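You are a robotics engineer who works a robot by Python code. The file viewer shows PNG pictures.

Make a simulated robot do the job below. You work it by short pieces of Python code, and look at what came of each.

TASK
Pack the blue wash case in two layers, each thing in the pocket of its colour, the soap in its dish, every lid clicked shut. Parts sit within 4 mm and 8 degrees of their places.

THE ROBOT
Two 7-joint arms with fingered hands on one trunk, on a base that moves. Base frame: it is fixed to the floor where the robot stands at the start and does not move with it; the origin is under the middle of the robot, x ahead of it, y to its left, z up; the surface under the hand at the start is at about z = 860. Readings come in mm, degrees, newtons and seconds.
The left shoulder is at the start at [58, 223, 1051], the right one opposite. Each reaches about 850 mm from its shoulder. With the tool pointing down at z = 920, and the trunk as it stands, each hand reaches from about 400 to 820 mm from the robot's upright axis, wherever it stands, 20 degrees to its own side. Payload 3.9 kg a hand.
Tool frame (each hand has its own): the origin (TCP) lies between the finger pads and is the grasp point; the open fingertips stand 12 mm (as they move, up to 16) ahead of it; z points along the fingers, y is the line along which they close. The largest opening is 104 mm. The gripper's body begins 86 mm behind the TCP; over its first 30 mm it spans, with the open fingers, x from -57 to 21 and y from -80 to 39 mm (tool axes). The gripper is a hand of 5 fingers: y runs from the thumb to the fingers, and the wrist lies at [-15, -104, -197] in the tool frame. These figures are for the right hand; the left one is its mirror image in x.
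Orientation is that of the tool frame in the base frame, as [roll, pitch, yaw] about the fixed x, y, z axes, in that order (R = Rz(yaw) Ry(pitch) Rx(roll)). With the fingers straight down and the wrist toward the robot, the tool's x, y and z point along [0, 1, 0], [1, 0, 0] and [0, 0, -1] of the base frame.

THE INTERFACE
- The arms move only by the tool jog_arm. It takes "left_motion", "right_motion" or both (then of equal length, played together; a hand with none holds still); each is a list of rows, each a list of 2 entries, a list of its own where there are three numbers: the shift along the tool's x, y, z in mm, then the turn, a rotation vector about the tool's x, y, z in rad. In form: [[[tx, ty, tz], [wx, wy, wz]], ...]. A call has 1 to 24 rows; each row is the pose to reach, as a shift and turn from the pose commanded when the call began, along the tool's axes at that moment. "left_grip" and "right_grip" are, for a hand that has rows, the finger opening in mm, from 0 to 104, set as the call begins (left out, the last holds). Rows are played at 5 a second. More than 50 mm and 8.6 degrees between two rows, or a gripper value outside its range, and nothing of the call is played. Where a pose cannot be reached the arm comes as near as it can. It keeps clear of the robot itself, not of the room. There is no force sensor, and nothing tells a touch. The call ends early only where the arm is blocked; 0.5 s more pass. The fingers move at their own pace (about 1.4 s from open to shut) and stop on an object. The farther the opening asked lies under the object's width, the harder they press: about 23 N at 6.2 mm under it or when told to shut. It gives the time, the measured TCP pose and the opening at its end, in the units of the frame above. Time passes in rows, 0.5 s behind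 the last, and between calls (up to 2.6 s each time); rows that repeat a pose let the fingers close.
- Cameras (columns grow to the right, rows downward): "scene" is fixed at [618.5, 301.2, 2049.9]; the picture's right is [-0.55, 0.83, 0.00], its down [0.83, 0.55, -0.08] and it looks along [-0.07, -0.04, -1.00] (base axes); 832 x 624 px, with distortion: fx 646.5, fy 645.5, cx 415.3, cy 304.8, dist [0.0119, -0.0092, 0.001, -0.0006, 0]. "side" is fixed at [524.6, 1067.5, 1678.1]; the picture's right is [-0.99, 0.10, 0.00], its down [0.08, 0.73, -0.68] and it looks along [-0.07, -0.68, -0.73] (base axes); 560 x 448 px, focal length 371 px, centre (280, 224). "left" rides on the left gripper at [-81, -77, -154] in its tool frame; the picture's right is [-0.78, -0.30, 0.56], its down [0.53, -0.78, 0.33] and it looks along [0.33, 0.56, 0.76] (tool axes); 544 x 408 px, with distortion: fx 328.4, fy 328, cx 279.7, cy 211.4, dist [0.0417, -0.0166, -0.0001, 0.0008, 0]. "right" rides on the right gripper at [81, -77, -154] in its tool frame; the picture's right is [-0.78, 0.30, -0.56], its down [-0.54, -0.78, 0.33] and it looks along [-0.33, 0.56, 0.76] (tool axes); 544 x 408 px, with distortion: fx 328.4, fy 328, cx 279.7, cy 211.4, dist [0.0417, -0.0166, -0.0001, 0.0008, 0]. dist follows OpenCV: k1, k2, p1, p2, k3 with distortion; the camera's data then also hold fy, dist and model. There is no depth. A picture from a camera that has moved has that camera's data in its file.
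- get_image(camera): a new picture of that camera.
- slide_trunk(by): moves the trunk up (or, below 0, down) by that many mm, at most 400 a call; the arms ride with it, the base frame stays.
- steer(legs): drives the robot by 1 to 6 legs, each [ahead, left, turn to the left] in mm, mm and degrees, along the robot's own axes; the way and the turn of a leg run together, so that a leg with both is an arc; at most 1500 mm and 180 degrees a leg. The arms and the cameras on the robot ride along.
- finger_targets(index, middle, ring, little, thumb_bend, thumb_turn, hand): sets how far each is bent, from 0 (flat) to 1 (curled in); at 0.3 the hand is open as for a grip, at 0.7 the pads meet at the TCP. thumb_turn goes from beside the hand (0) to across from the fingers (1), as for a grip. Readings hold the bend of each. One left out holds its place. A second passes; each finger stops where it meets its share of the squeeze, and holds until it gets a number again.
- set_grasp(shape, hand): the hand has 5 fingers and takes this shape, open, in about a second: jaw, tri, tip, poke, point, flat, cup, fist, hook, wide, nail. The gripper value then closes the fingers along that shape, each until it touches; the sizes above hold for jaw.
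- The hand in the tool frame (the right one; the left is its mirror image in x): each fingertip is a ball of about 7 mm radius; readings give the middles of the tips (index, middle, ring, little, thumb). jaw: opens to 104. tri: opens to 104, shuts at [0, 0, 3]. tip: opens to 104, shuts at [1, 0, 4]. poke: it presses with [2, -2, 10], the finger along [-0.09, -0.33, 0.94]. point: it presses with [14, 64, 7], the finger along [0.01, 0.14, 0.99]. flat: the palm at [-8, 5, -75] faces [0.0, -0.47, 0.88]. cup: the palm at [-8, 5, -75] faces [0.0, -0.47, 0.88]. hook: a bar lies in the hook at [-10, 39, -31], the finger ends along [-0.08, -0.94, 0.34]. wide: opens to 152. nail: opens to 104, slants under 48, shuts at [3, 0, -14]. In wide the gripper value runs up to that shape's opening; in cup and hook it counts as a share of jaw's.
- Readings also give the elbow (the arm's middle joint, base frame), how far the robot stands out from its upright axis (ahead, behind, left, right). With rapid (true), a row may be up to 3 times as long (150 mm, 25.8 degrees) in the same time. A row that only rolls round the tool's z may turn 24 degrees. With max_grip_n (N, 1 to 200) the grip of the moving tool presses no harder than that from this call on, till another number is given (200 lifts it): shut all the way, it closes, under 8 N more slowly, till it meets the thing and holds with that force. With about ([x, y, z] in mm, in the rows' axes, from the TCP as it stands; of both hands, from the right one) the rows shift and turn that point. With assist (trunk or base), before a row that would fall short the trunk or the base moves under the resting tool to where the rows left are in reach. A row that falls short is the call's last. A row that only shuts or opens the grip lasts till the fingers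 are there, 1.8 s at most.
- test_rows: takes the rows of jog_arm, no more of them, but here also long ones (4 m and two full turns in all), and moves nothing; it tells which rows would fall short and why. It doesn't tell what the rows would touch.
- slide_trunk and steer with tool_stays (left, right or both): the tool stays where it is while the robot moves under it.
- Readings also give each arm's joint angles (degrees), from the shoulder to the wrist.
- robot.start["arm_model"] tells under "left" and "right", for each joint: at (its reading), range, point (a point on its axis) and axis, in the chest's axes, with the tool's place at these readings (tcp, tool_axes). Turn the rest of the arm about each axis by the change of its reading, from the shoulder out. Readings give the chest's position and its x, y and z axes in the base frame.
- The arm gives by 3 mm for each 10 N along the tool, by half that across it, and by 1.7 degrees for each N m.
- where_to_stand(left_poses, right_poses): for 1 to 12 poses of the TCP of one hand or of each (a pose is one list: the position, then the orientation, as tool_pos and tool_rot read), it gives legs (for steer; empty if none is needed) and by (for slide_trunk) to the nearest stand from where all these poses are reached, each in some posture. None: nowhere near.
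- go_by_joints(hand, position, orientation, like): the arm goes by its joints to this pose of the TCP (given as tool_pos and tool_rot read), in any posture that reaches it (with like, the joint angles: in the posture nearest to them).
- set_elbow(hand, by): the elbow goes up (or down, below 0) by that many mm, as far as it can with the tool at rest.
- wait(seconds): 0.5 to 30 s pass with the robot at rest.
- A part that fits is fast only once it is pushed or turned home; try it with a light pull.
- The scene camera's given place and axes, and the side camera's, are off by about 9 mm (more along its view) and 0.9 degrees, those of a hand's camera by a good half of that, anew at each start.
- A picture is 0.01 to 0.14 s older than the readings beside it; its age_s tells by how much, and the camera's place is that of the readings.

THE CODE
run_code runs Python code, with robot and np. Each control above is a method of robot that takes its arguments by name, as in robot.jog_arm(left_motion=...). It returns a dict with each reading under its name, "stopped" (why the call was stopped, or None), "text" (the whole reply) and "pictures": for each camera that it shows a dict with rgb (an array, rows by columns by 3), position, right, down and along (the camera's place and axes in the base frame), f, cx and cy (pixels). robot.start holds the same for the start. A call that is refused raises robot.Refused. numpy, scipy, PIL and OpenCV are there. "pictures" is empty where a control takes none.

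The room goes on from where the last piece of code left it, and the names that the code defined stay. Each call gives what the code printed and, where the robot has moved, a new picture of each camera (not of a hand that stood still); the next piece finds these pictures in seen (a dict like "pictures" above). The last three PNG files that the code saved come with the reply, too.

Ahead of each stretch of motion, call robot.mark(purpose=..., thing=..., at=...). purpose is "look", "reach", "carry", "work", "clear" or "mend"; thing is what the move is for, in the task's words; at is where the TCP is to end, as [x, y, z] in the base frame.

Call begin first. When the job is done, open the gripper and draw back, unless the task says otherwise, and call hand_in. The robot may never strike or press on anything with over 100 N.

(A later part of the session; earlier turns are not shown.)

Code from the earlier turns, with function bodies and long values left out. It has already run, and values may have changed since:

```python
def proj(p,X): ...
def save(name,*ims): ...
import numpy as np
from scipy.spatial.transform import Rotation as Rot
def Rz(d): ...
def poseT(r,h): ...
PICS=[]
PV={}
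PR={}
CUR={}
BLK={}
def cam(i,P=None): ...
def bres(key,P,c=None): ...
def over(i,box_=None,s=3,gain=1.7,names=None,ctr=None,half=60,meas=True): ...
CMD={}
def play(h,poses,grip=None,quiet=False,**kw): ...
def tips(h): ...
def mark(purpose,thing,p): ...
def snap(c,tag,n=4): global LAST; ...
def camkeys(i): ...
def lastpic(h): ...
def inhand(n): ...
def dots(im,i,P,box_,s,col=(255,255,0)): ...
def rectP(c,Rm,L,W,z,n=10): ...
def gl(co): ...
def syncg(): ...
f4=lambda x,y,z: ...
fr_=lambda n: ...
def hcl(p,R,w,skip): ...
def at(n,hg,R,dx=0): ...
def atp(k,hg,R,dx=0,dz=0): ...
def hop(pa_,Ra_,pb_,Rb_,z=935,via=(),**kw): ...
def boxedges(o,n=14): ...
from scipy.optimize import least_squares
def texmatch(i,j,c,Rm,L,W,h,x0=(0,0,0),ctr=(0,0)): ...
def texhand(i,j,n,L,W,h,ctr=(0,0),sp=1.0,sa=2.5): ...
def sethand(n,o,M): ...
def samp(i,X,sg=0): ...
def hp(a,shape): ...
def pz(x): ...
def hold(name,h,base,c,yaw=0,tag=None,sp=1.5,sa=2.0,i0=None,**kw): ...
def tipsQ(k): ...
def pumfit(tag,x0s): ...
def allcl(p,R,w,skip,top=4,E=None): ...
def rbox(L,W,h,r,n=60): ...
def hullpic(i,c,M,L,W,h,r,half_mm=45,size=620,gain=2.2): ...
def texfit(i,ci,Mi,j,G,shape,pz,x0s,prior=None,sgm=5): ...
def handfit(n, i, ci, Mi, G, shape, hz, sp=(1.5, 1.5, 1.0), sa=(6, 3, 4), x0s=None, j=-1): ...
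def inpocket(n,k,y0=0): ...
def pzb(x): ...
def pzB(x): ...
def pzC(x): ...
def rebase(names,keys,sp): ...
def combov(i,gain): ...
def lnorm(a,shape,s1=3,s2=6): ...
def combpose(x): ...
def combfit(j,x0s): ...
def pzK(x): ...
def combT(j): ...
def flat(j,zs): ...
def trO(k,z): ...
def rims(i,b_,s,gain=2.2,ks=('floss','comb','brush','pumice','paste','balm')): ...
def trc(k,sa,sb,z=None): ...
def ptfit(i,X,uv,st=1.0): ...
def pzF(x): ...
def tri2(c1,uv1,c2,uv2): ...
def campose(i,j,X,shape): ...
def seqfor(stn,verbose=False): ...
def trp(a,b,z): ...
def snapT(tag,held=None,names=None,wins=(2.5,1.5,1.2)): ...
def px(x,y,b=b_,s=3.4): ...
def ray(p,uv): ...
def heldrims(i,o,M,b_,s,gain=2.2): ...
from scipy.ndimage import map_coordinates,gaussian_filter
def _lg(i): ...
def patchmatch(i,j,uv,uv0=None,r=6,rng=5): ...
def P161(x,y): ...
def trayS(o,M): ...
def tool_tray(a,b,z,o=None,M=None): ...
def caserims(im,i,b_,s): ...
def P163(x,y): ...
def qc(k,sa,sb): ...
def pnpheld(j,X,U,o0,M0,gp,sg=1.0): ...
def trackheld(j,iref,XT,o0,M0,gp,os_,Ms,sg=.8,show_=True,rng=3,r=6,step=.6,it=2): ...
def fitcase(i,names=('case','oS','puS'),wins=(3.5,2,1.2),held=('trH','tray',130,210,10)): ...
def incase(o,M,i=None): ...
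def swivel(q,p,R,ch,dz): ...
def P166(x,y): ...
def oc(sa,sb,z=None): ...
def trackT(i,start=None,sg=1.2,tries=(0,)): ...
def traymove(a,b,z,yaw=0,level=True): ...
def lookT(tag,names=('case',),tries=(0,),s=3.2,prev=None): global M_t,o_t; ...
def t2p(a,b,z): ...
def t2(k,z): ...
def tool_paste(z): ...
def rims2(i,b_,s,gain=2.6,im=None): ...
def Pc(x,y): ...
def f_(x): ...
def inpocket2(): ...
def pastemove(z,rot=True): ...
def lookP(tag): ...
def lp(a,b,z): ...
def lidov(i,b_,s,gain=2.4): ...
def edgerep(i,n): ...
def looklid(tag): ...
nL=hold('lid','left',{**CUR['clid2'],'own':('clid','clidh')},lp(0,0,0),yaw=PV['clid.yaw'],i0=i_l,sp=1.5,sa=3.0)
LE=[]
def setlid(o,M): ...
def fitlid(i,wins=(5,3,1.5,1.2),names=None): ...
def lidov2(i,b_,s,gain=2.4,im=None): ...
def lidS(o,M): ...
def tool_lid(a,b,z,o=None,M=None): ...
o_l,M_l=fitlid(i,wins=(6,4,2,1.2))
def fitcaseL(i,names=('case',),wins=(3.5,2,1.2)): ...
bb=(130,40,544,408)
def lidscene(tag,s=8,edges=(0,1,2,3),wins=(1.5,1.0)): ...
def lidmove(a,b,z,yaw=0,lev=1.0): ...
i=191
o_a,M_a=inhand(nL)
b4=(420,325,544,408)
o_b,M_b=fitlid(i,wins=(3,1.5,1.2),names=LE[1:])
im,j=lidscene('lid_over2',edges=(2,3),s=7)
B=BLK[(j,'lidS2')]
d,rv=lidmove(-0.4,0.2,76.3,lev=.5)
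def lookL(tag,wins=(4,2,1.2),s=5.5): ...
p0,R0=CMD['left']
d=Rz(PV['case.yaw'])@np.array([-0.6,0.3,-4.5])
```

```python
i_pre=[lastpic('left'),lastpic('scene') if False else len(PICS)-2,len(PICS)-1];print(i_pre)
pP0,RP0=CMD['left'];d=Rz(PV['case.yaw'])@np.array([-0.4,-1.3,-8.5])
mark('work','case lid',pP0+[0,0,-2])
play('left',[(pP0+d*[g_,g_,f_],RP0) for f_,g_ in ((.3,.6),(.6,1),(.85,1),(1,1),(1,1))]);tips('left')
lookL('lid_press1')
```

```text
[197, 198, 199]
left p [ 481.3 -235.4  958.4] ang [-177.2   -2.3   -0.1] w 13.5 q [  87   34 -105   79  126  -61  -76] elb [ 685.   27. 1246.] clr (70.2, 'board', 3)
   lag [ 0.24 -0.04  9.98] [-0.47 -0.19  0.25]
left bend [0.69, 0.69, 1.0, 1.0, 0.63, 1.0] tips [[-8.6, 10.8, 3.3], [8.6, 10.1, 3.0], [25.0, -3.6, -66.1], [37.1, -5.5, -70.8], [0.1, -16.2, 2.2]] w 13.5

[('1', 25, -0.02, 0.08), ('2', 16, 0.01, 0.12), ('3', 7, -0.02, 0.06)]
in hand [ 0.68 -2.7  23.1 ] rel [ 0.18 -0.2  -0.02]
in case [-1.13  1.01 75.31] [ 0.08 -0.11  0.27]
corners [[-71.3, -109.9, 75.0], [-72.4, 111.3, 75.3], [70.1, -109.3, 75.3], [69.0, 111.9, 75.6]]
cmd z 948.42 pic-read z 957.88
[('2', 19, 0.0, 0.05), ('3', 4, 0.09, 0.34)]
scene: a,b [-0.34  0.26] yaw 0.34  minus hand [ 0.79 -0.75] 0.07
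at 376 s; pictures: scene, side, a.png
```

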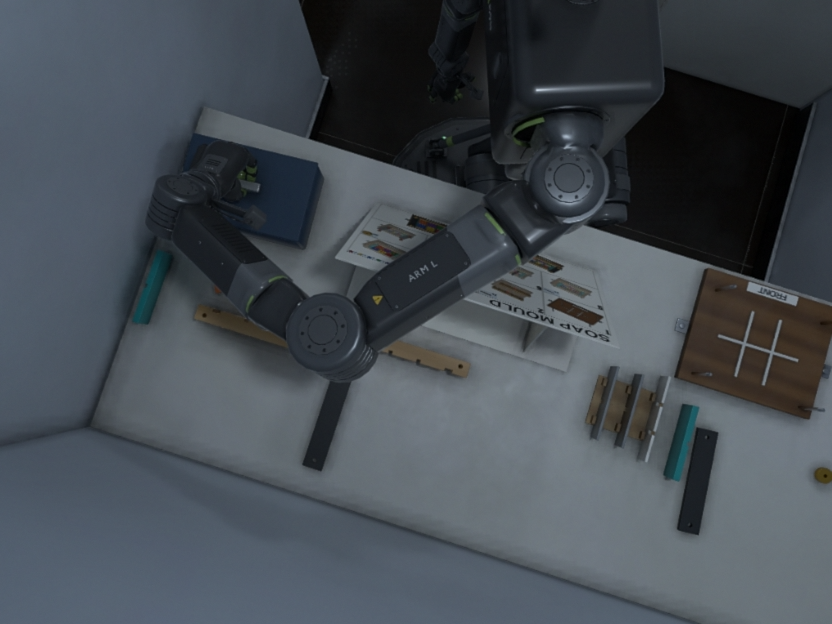

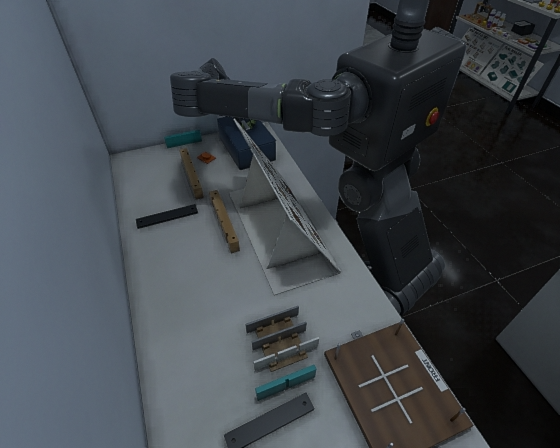

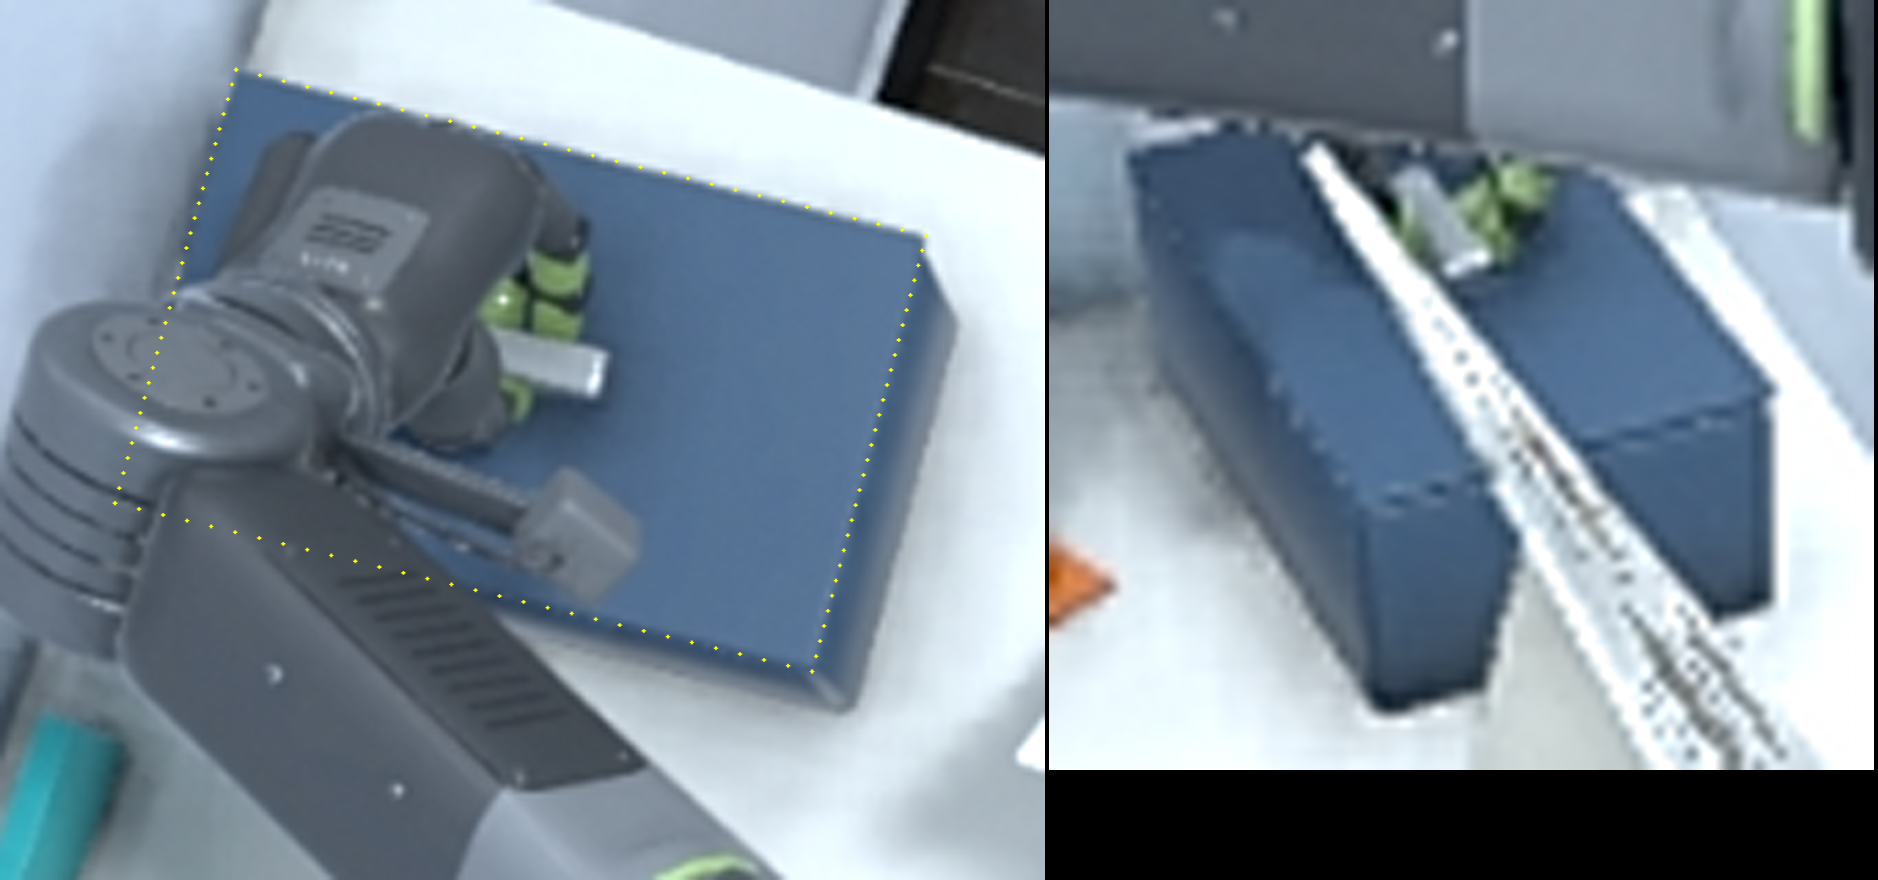

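```python
print([ (k,PICS[k]['tag'],PICS[k]['cam']) for k in range(191,len(PICS))])
def lidpose_fixed(js,jd,x0,ref):
    # photometric fit of the lid's shift (a,b,z) against a reference pair of scene/side pictures
    Rw=Rz(PV['case.yaw']);c0_=np.array([PV['case.u'],PV['case.v'],PV['T.z']])
    def strip(P0,P1,n,w):
        t=np.linspace(0,1,n)[:,None,None];nn=np.cross(np.subtract(P1,P0),[0,0,1.]);nn/=np.linalg.norm(nn);k=np.array(w)[None,:,None]
        return (np.array(P0)+(np.subtract(P1,P0))*t+nn*k).reshape(-1,3)
    S=[strip([-70.7,0,10],[-70.7,100,10],60,np.linspace(-3,3,7)),strip([-62,-110.6,10],[-30,-110.6,10],25,np.linspace(-3,3,7)),np.array([[a,b,29] for a in np.linspace(-11,11,14) for b in np.linspace(20,34,10)])]
    D=[strip([-70.7,10,10],[-70.7,100,10],50,np.linspace(-7,7,7)),strip([-60,110.6,10],[-15,110.6,10],20,np.linspace(-6,1,5)),np.array([[a,b,29] for a in np.linspace(-5,9,6) for b in np.linspace(18,42,8)])]
    def val_(j,P,x):
        uv=proj(cam(j),(P+x)@Rw.T+c0_);g_=gaussian_filter(cam(j)['rgb'].astype(float).mean(2),.5);a=map_coordinates(g_,[uv[:,1],uv[:,0]],order=3);return (a-a.mean())/a.std()
    A=[val_(ref[0],P,x0) for P in S]+[val_(ref[1],P,x0) for P in D]
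    r=least_squares(lambda d:np.concatenate([val_(j,P,x0+d)-a for j,P,a in zip([js]*3+[jd]*3,S+D,A)]),np.zeros(3),diff_step=None,x_scale=1,jac='3-point')
    return r.x.round(2),round(float(np.std(r.fun)),3)
for js,jd in ((195,196),(201,202)):print(js,lidpose_fixed(js,jd,np.array([.3,1.5,76.3]),(198,199)))
save('a.png',*[over(k,(235,132,285,152),12,gain=3.2,names=[]) for k in(196,199,202)])
```

```text
[(191, 'lid_over', 'left'), (192, 'lid_over', 'scene'), (193, 'lid_over2', 'scene'), (194, 'lid_in', 'left'), (195, 'lid_in', 'scene'), (196, 'lid_in', 'side'), (197, 'lid_down1', 'left'), (198, 'lid_down1', 'scene'), (199, 'lid_down1', 'side'), (200, 'lid_press1', 'left'), (201, 'lid_press1', 'scene'), (202, 'lid_press1', 'side')]
195 (array([ 0.28, -0.85,  0.27]), 0.234)
201 (array([-0.33, -0.41, -0.13]), 0.143)
at 376 s; pictures: a.png
```

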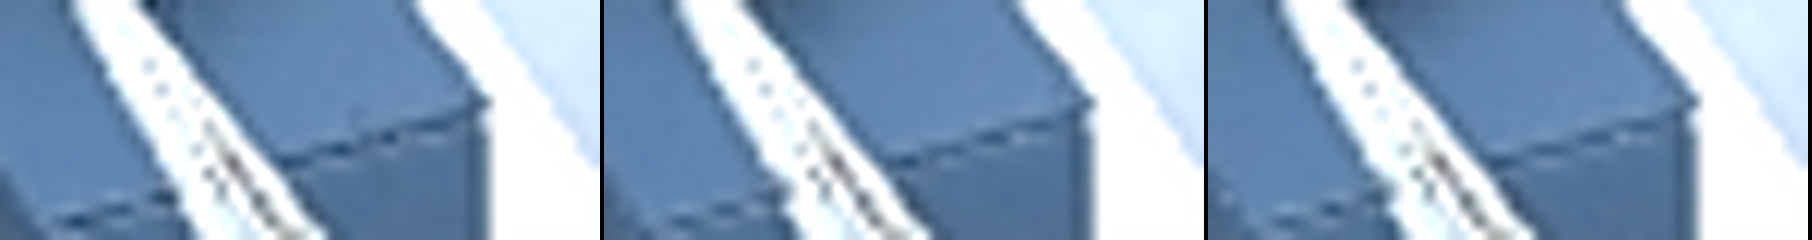

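```python
L_=[]
for k in range(0,184):
    c_=cam(k)
    if PICS[k]['cam'] not in('left','right'):continue
    for nm,X in (('-v',lp(0,-110,5)),('+v',lp(0,110,5)),('-u',lp(-70,0,5)),('+u',lp(70,0,5)),('c1',lp(-70,-110,5)),('c2',lp(70,-110,5))):
        d_=X-c_['position'];z_=d_@c_['along']
        if z_<50:continue
        uv=proj(c_,X)[0]
        if 8<uv[0]<536 and 8<uv[1]<400 and np.linalg.norm(d_)/z_<1.6:L_.append((round(float(np.linalg.norm(d_))),k,PICS[k]['cam'],nm,uv.round().astype(int).tolist(),round(float(np.degrees(np.arcsin(-d_[2]/np.linalg.norm(d_)))))))
for x in sorted(L_)[:40]:print(x)
```

```text
(177, 90, 'left', '+v', [378, 238], 65)
(177, 91, 'left', '+v', [377, 238], 65)
(177, 135, 'left', '-v', [448, 399], 79)
(184, 143, 'left', '-u', [296, 395], 58)
(187, 144, 'left', '-u', [299, 395], 59)
(201, 135, 'left', 'c2', [304, 397], 60)
(202, 145, 'left', '-u', [315, 394], 61)
(205, 51, 'left', 'c1', [348, 400], 67)
(205, 131, 'left', 'c2', [312, 399], 61)
(209, 142, 'left', '-u', [319, 388], 62)
(223, 50, 'left', 'c1', [357, 398], 69)
(229, 89, 'left', '+v', [405, 260], 71)
(264, 69, 'left', '+v', [110, 345], 48)
(264, 70, 'left', '+v', [109, 346], 48)
(274, 102, 'left', '+u', [495, 10], 44)
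(276, 69, 'left', '-u', [201, 184], 45)
(276, 70, 'left', '-u', [200, 184], 45)
(278, 67, 'left', '+v', [144, 355], 39)
(278, 68, 'left', '+v', [145, 355], 39)
(284, 66, 'left', '+v', [153, 356], 41)
(294, 64, 'left', '+v', [168, 355], 44)
(294, 65, 'left', '+v', [168, 355], 44)
(294, 67, 'left', '-u', [228, 207], 36)
(294, 68, 'left', '-u', [229, 207], 36)
(297, 64, 'left', '-u', [228, 203], 44)
(297, 65, 'left', '-u', [228, 203], 44)
(300, 13, 'right', '-v', [44, 70], 52)
(300, 66, 'left', '-u', [233, 210], 38)
(311, 80, 'left', '+v', [290, 10], 32)
(335, 13, 'right', 'c2', [124, 41], 44)
(342, 78, 'left', '+v', [315, 52], 40)
(351, 69, 'left', '+u', [54, 230], 34)
(351, 70, 'left', '+u', [53, 230], 34)
(354, 69, 'left', 'c1', [197, 95], 34)
(354, 70, 'left', 'c1', [197, 95], 34)
(371, 64, 'left', 'c1', [218, 119], 34)
(371, 65, 'left', 'c1', [218, 119], 34)
(376, 67, 'left', '+u', [112, 259], 28)
(376, 68, 'left', '+u', [113, 259], 28)
(378, 67, 'left', 'c1', [230, 134], 28)
at 376 s; pictures: none, as the robot has not moved
```

```python
def lidside(k,X,hp=34,s=9):
    uv=proj(cam(k),X)[0];x0=int(np.clip(uv[0]-hp,0,544-2*hp));y0=int(np.clip(uv[1]-hp,0,408-2*hp));b_=(x0,y0,x0+2*hp,y0+2*hp);im=over(k,b_,s,gain=2.8,names=[])
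    for z_,cl in((10.1,(255,255,0)),(0,(255,0,0))):im=dots(im,k,rectP(lp(0,0,0),Rz(PV['clid.yaw']),141.4,221.2,z_,24),b_,s,cl)
    return im
save('a.png',lidside(67,lp(-70,110,5)),lidside(69,lp(-70,110,5)),lidside(67,lp(-70,40,5)))
save('b.png',lidside(80,lp(0,110,5)),lidside(78,lp(0,110,5)),lidside(90,lp(0,110,5)))
print(cam(67)['position'],cam(69)['position'],cam(80)['position'],cam(78)['position'],cam(90)['position'])
```

```text
[ 605.4   474.35 1039.47] [ 634.2   442.16 1061.3 ] [ 742.84  641.15 1029.06] [ 744.58  637.9  1085.87] [ 739.72  341.31 1025.48]
at 376 s; pictures: a.png, b.png
```

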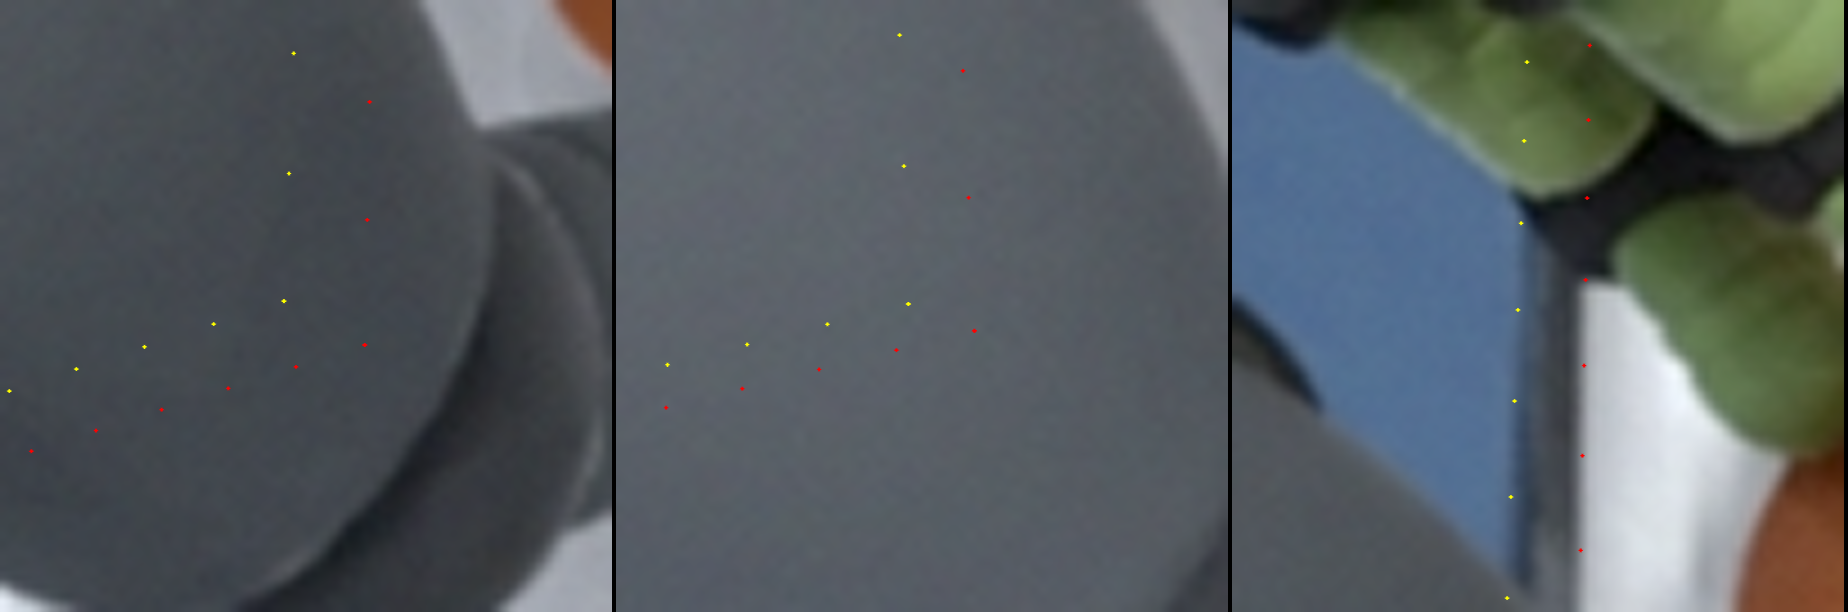

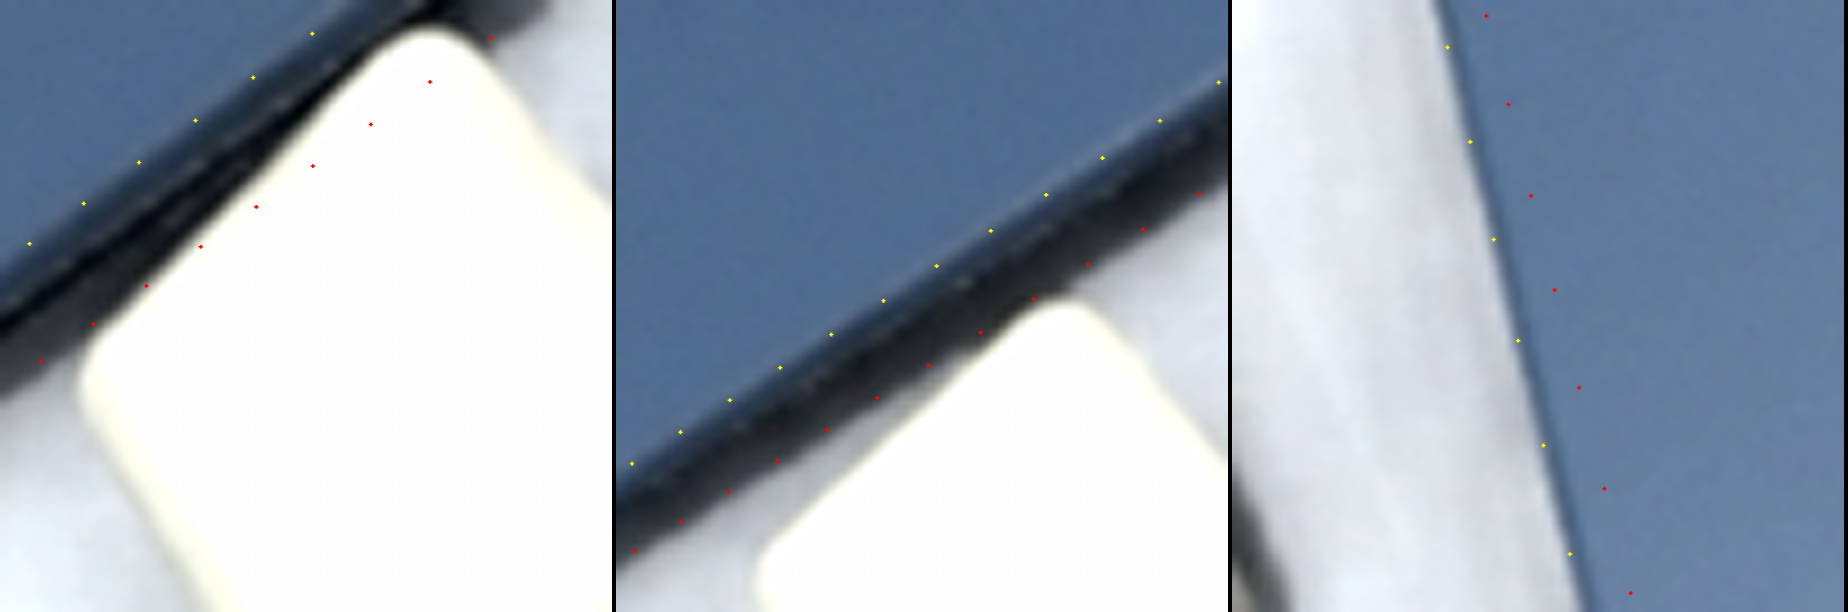

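```python
p0,R0=CMD['left']
play('left',[(p0+[0,0,-z_],R0) for z_ in (2.5,4.7,4.7)]);tips('left')
lookL('lid_press2')
print(lidpose_fixed(len(PICS)-2,len(PICS)-1,np.array([.3,1.5,76.3]),(198,199)))
save('b.png',*[over(k,(235,132,285,152),12,gain=3.2,names=[]) for k in(199,202,len(PICS)-1)])
```

```text
left p [ 479.  -234.   957.1] ang [-177.2   -2.2   -0.1] w 12.0 q [  87   34 -105   79  126  -61  -76] elb [ 682.   20. 1243.] clr (71.0, 'board', 3)
   lag [-2.07  1.35 13.38] [-0.48 -0.09  0.25]
left bend [0.7, 0.7, 1.0, 1.0, 0.63, 1.0] tips [[-8.7, 9.3, 3.8], [9.1, 8.8, 2.9], [25.0, -3.6, -66.1], [37.1, -5.5, -70.8], [1.2, -16.6, 2.5]] w 12.0

[('1', 25, -0.01, 0.08), ('2', 16, 0.01, 0.1), ('3', 8, -0.01, 0.06)]
in hand [ 0.96 -3.95 22.99] rel [ 0.12 -0.03 -0.01]
in case [-0.6  -0.12 73.84] [ 0.13 -0.07  0.33]
corners [[-70.7, -111.1, 73.5], [-71.9, 110.1, 74.0], [70.7, -110.3, 73.7], [69.5, 110.9, 74.2]]
cmd z 943.72 pic-read z 956.26
[('2', 18, -0.0, 0.09), ('3', 7, 0.09, 0.45)]
scene: a,b [-0.04  0.64] yaw 0.41  minus hand [0.56 0.76] 0.07
(array([ 0.21, -0.07, -0.24]), 0.203)
at 377 s; pictures: scene, side, a.png, b.png
```

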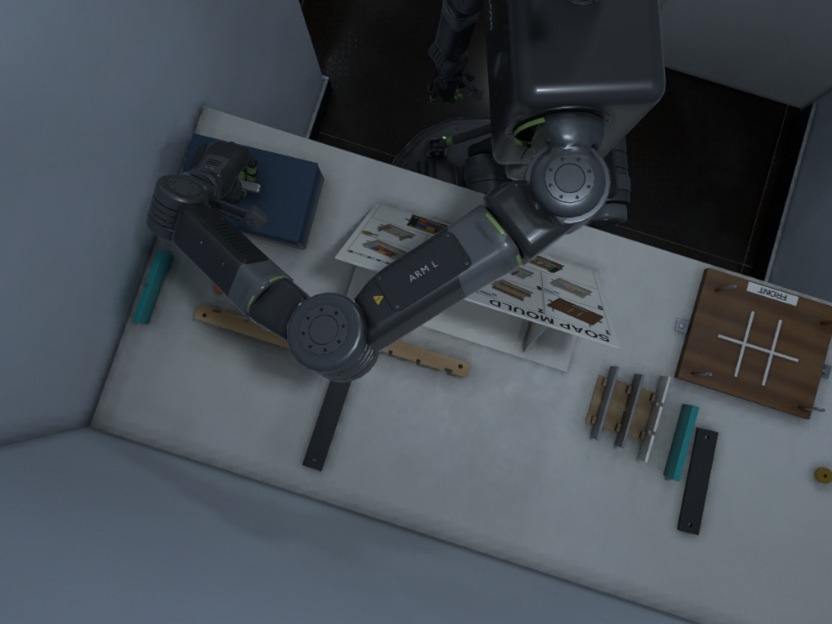

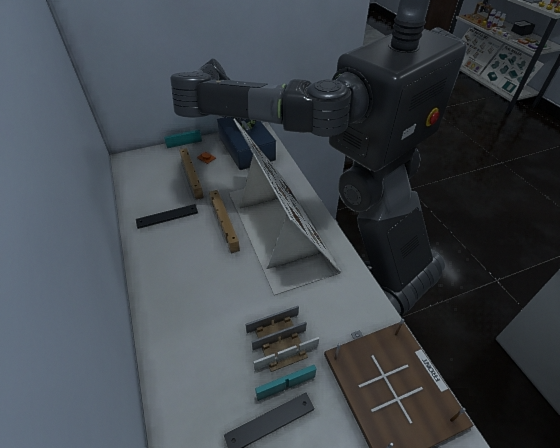

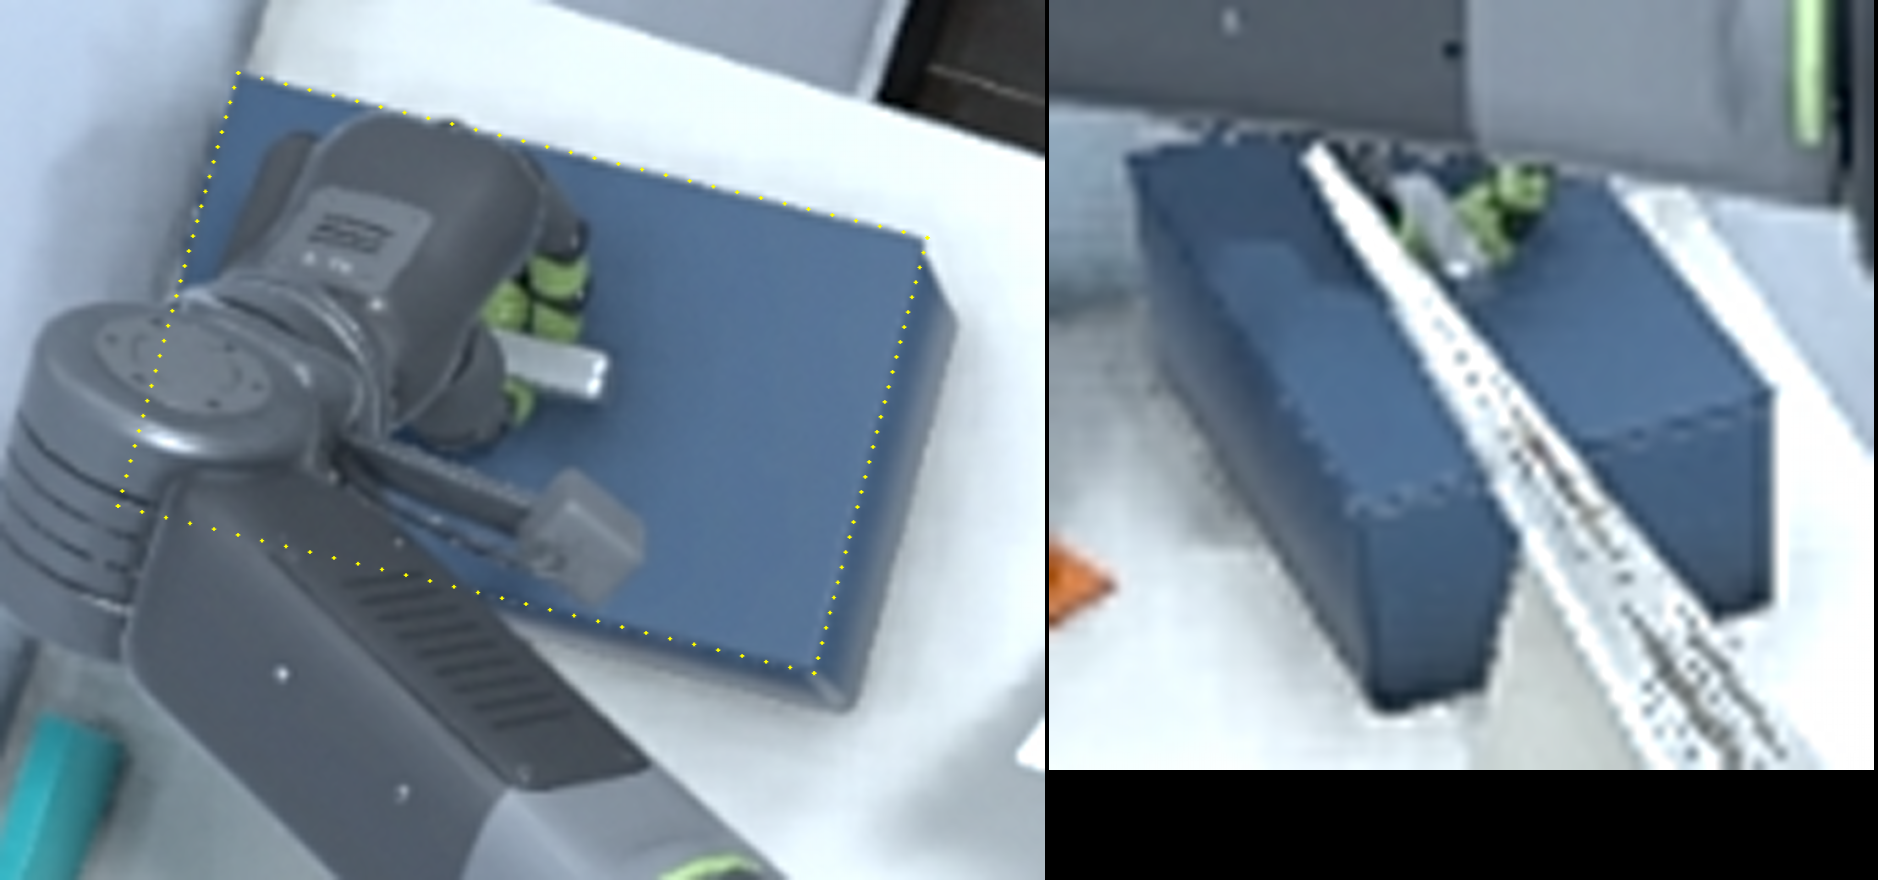

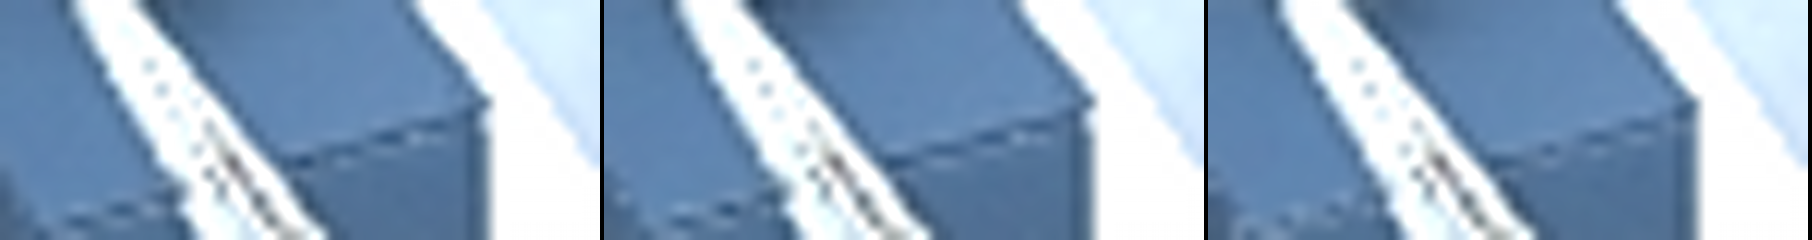

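```python
k2=len(PICS)-3
p0,R0=CMD['left']
play('left',[(p0+[0,0,-z_],R0) for z_ in (2,3.3)]);tips('left')
lookL('lid_press3')
print(lidpose_fixed(len(PICS)-2,len(PICS)-1,np.array([0,0.4,73.8]),(k2+1,k2+2)))
save('b.png',*[over(k,(235,132,285,152),12,gain=3.2,names=[]) for k in(202,k2+2,len(PICS)-1)])
for k in (197,200,k2,len(PICS)-3):print(k,poseT(PICS[k]['read'],'left')[0].round(2))
```

```text
left p [ 478.6 -234.   956.9] ang [-177.2   -2.1   -0.1] w 12.0 q [  87   34 -104   78  126  -61  -76] elb [ 682.   24. 1243.] clr (71.1, 'board', 3)
   lag [-2.38  1.34 16.48] [-0.48  0.01  0.25]
left bend [0.7, 0.7, 1.0, 1.0, 0.63, 1.0] tips [[-8.0, 8.3, 3.2], [8.9, 8.3, 2.9], [25.0, -3.6, -66.1], [37.1, -5.5, -70.8], [1.2, -16.6, 2.5]] w 12.0

[('1', 25, -0.01, 0.08), ('2', 17, 0.0, 0.11), ('3', 7, -0.01, 0.06)]
in hand [ 0.96 -4.52 22.83] rel [-0.04  0.11  0.03]
in case [-0.43 -0.08 73.86] [0.11 0.09 0.35]
corners [[-70.4, -111.1, 73.8], [-71.8, 110.1, 74.2], [70.9, -110.2, 73.5], [69.6, 111.0, 74.0]]
cmd z 940.42 pic-read z 956.1
[('2', 18, -0.0, 0.08), ('3', 5, 0.18, 0.46)]
scene: a,b [-0.04  0.25] yaw 0.36  minus hand [0.39 0.33] 0.01
(array([-0.04, -0.04, -0.02]), 0.06)
197 [ 482.01 -233.72  960.1 ]
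200 [ 479.84 -234.38  957.88]
203 [ 479.19 -235.23  956.26]
206 [ 478.82 -235.22  956.1 ]
at 377 s; pictures: scene, side, a.png, b.png
```

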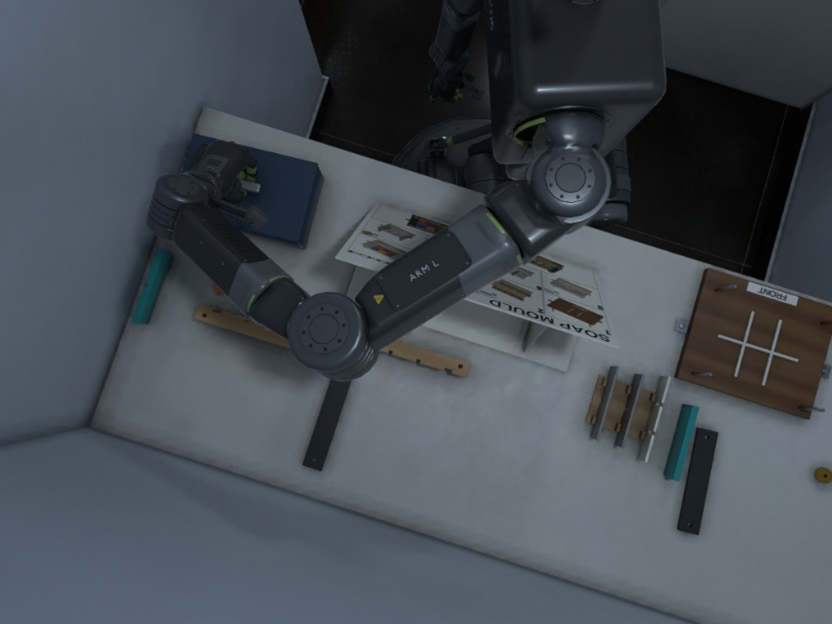

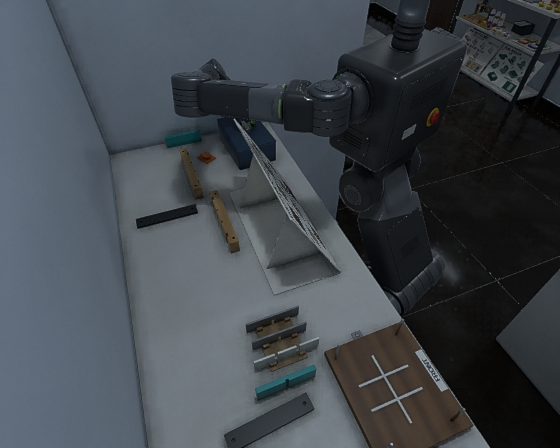

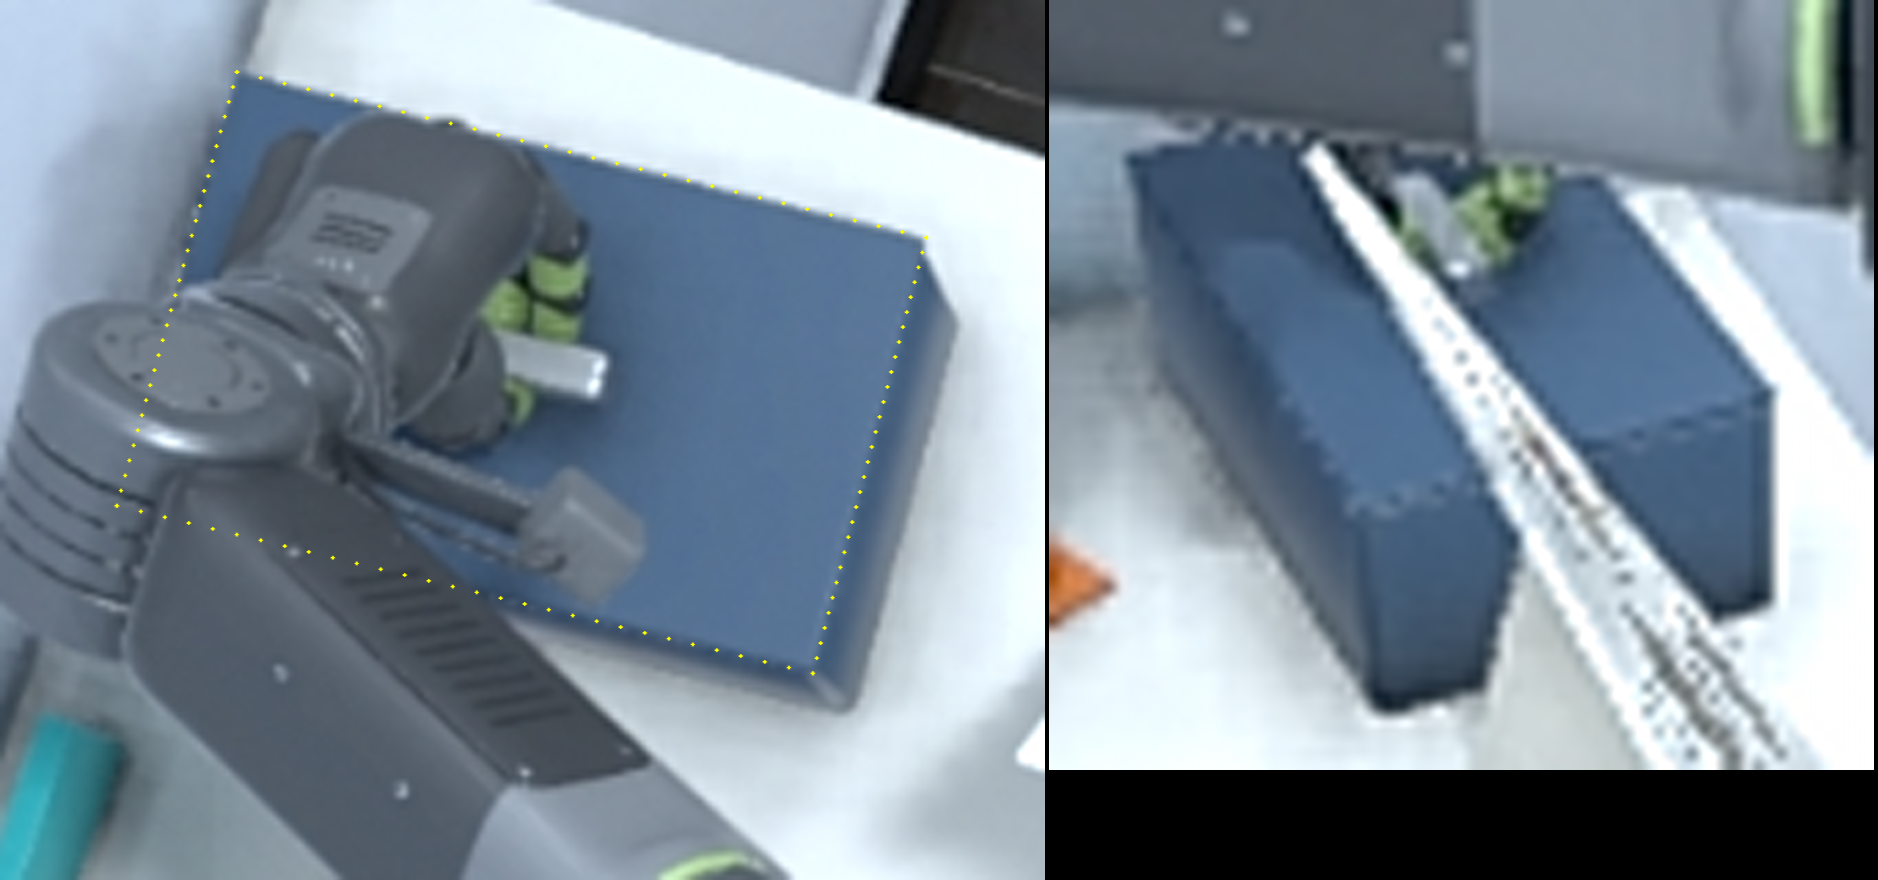

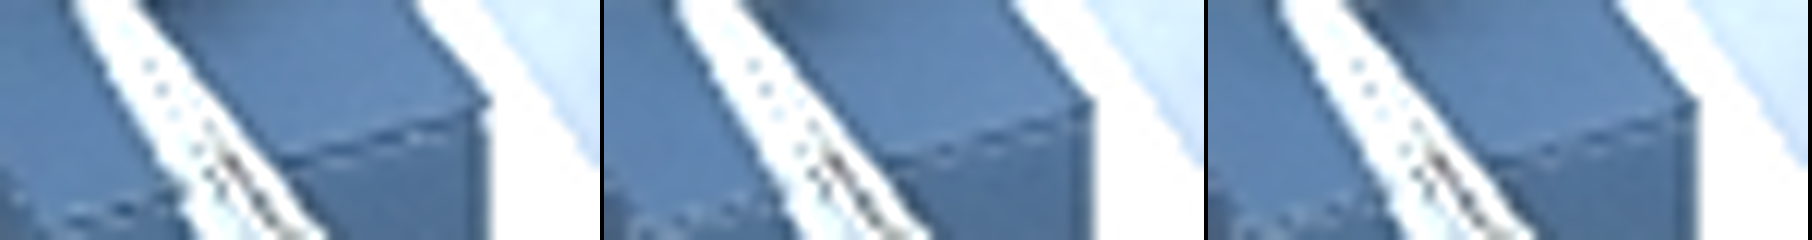

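```python
k3=len(PICS)-3
p0,R0=CMD['left']
mark('work','case lid',np.r_[p0[:2],961.5])
play('left',[(np.r_[p0[:2],z_],R0) for z_ in (947,953.5,958,960.3,961.5,961.5)]);tips('left')
lookL('lid_pull')
print(lidpose_fixed(len(PICS)-2,len(PICS)-1,np.array([0,0.4,73.8]),(k3+1,k3+2)))
save('b.png',*[over(k,(235,132,285,172),12,gain=3.2,names=[]) for k in(199,k3+2,len(PICS)-1)])
```

```text
left p [ 481.  -235.   957.2] ang [-177.3   -2.4   -0.6] w 11.3 q [  87   34 -104   79  125  -62  -75] elb [ 682.   25. 1244.] clr (71.1, 'board', 3)
   lag [-0.06  0.36 -4.3 ] [ 0.03 -0.27  0.15]
left bend [0.68, 0.68, 1.0, 1.0, 0.63, 1.0] tips [[-9.2, 9.9, 4.6], [9.1, 9.6, 2.5], [25.0, -3.6, -66.1], [37.1, -5.5, -70.8], [0.4, -15.1, 2.6]] w 11.3

[('1', 25, 0.01, 0.11), ('2', 16, -0.01, 0.15), ('3', 8, 0.03, 0.07)]
in hand [ 0.78 -2.96 24.46] rel [-0.37  0.43  0.04]
in case [-0.33 -1.16 76.18] [0.3  0.17 0.26]
corners [[-70.5, -112.1, 75.8], [-71.5, 109.1, 77.0], [70.9, -111.4, 75.4], [69.9, 109.8, 76.5]]
cmd z 961.5 pic-read z 960.09
[('2', 18, 0.0, 0.05), ('3', 5, -0.04, 1.06)]
scene: a,b [ 0.47 -0.67] yaw 0.24  minus hand [0.8  0.49] -0.02
(array([0.13, 0.06, 0.36]), 0.161)
at 379 s; pictures: scene, side, a.png, b.png
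```

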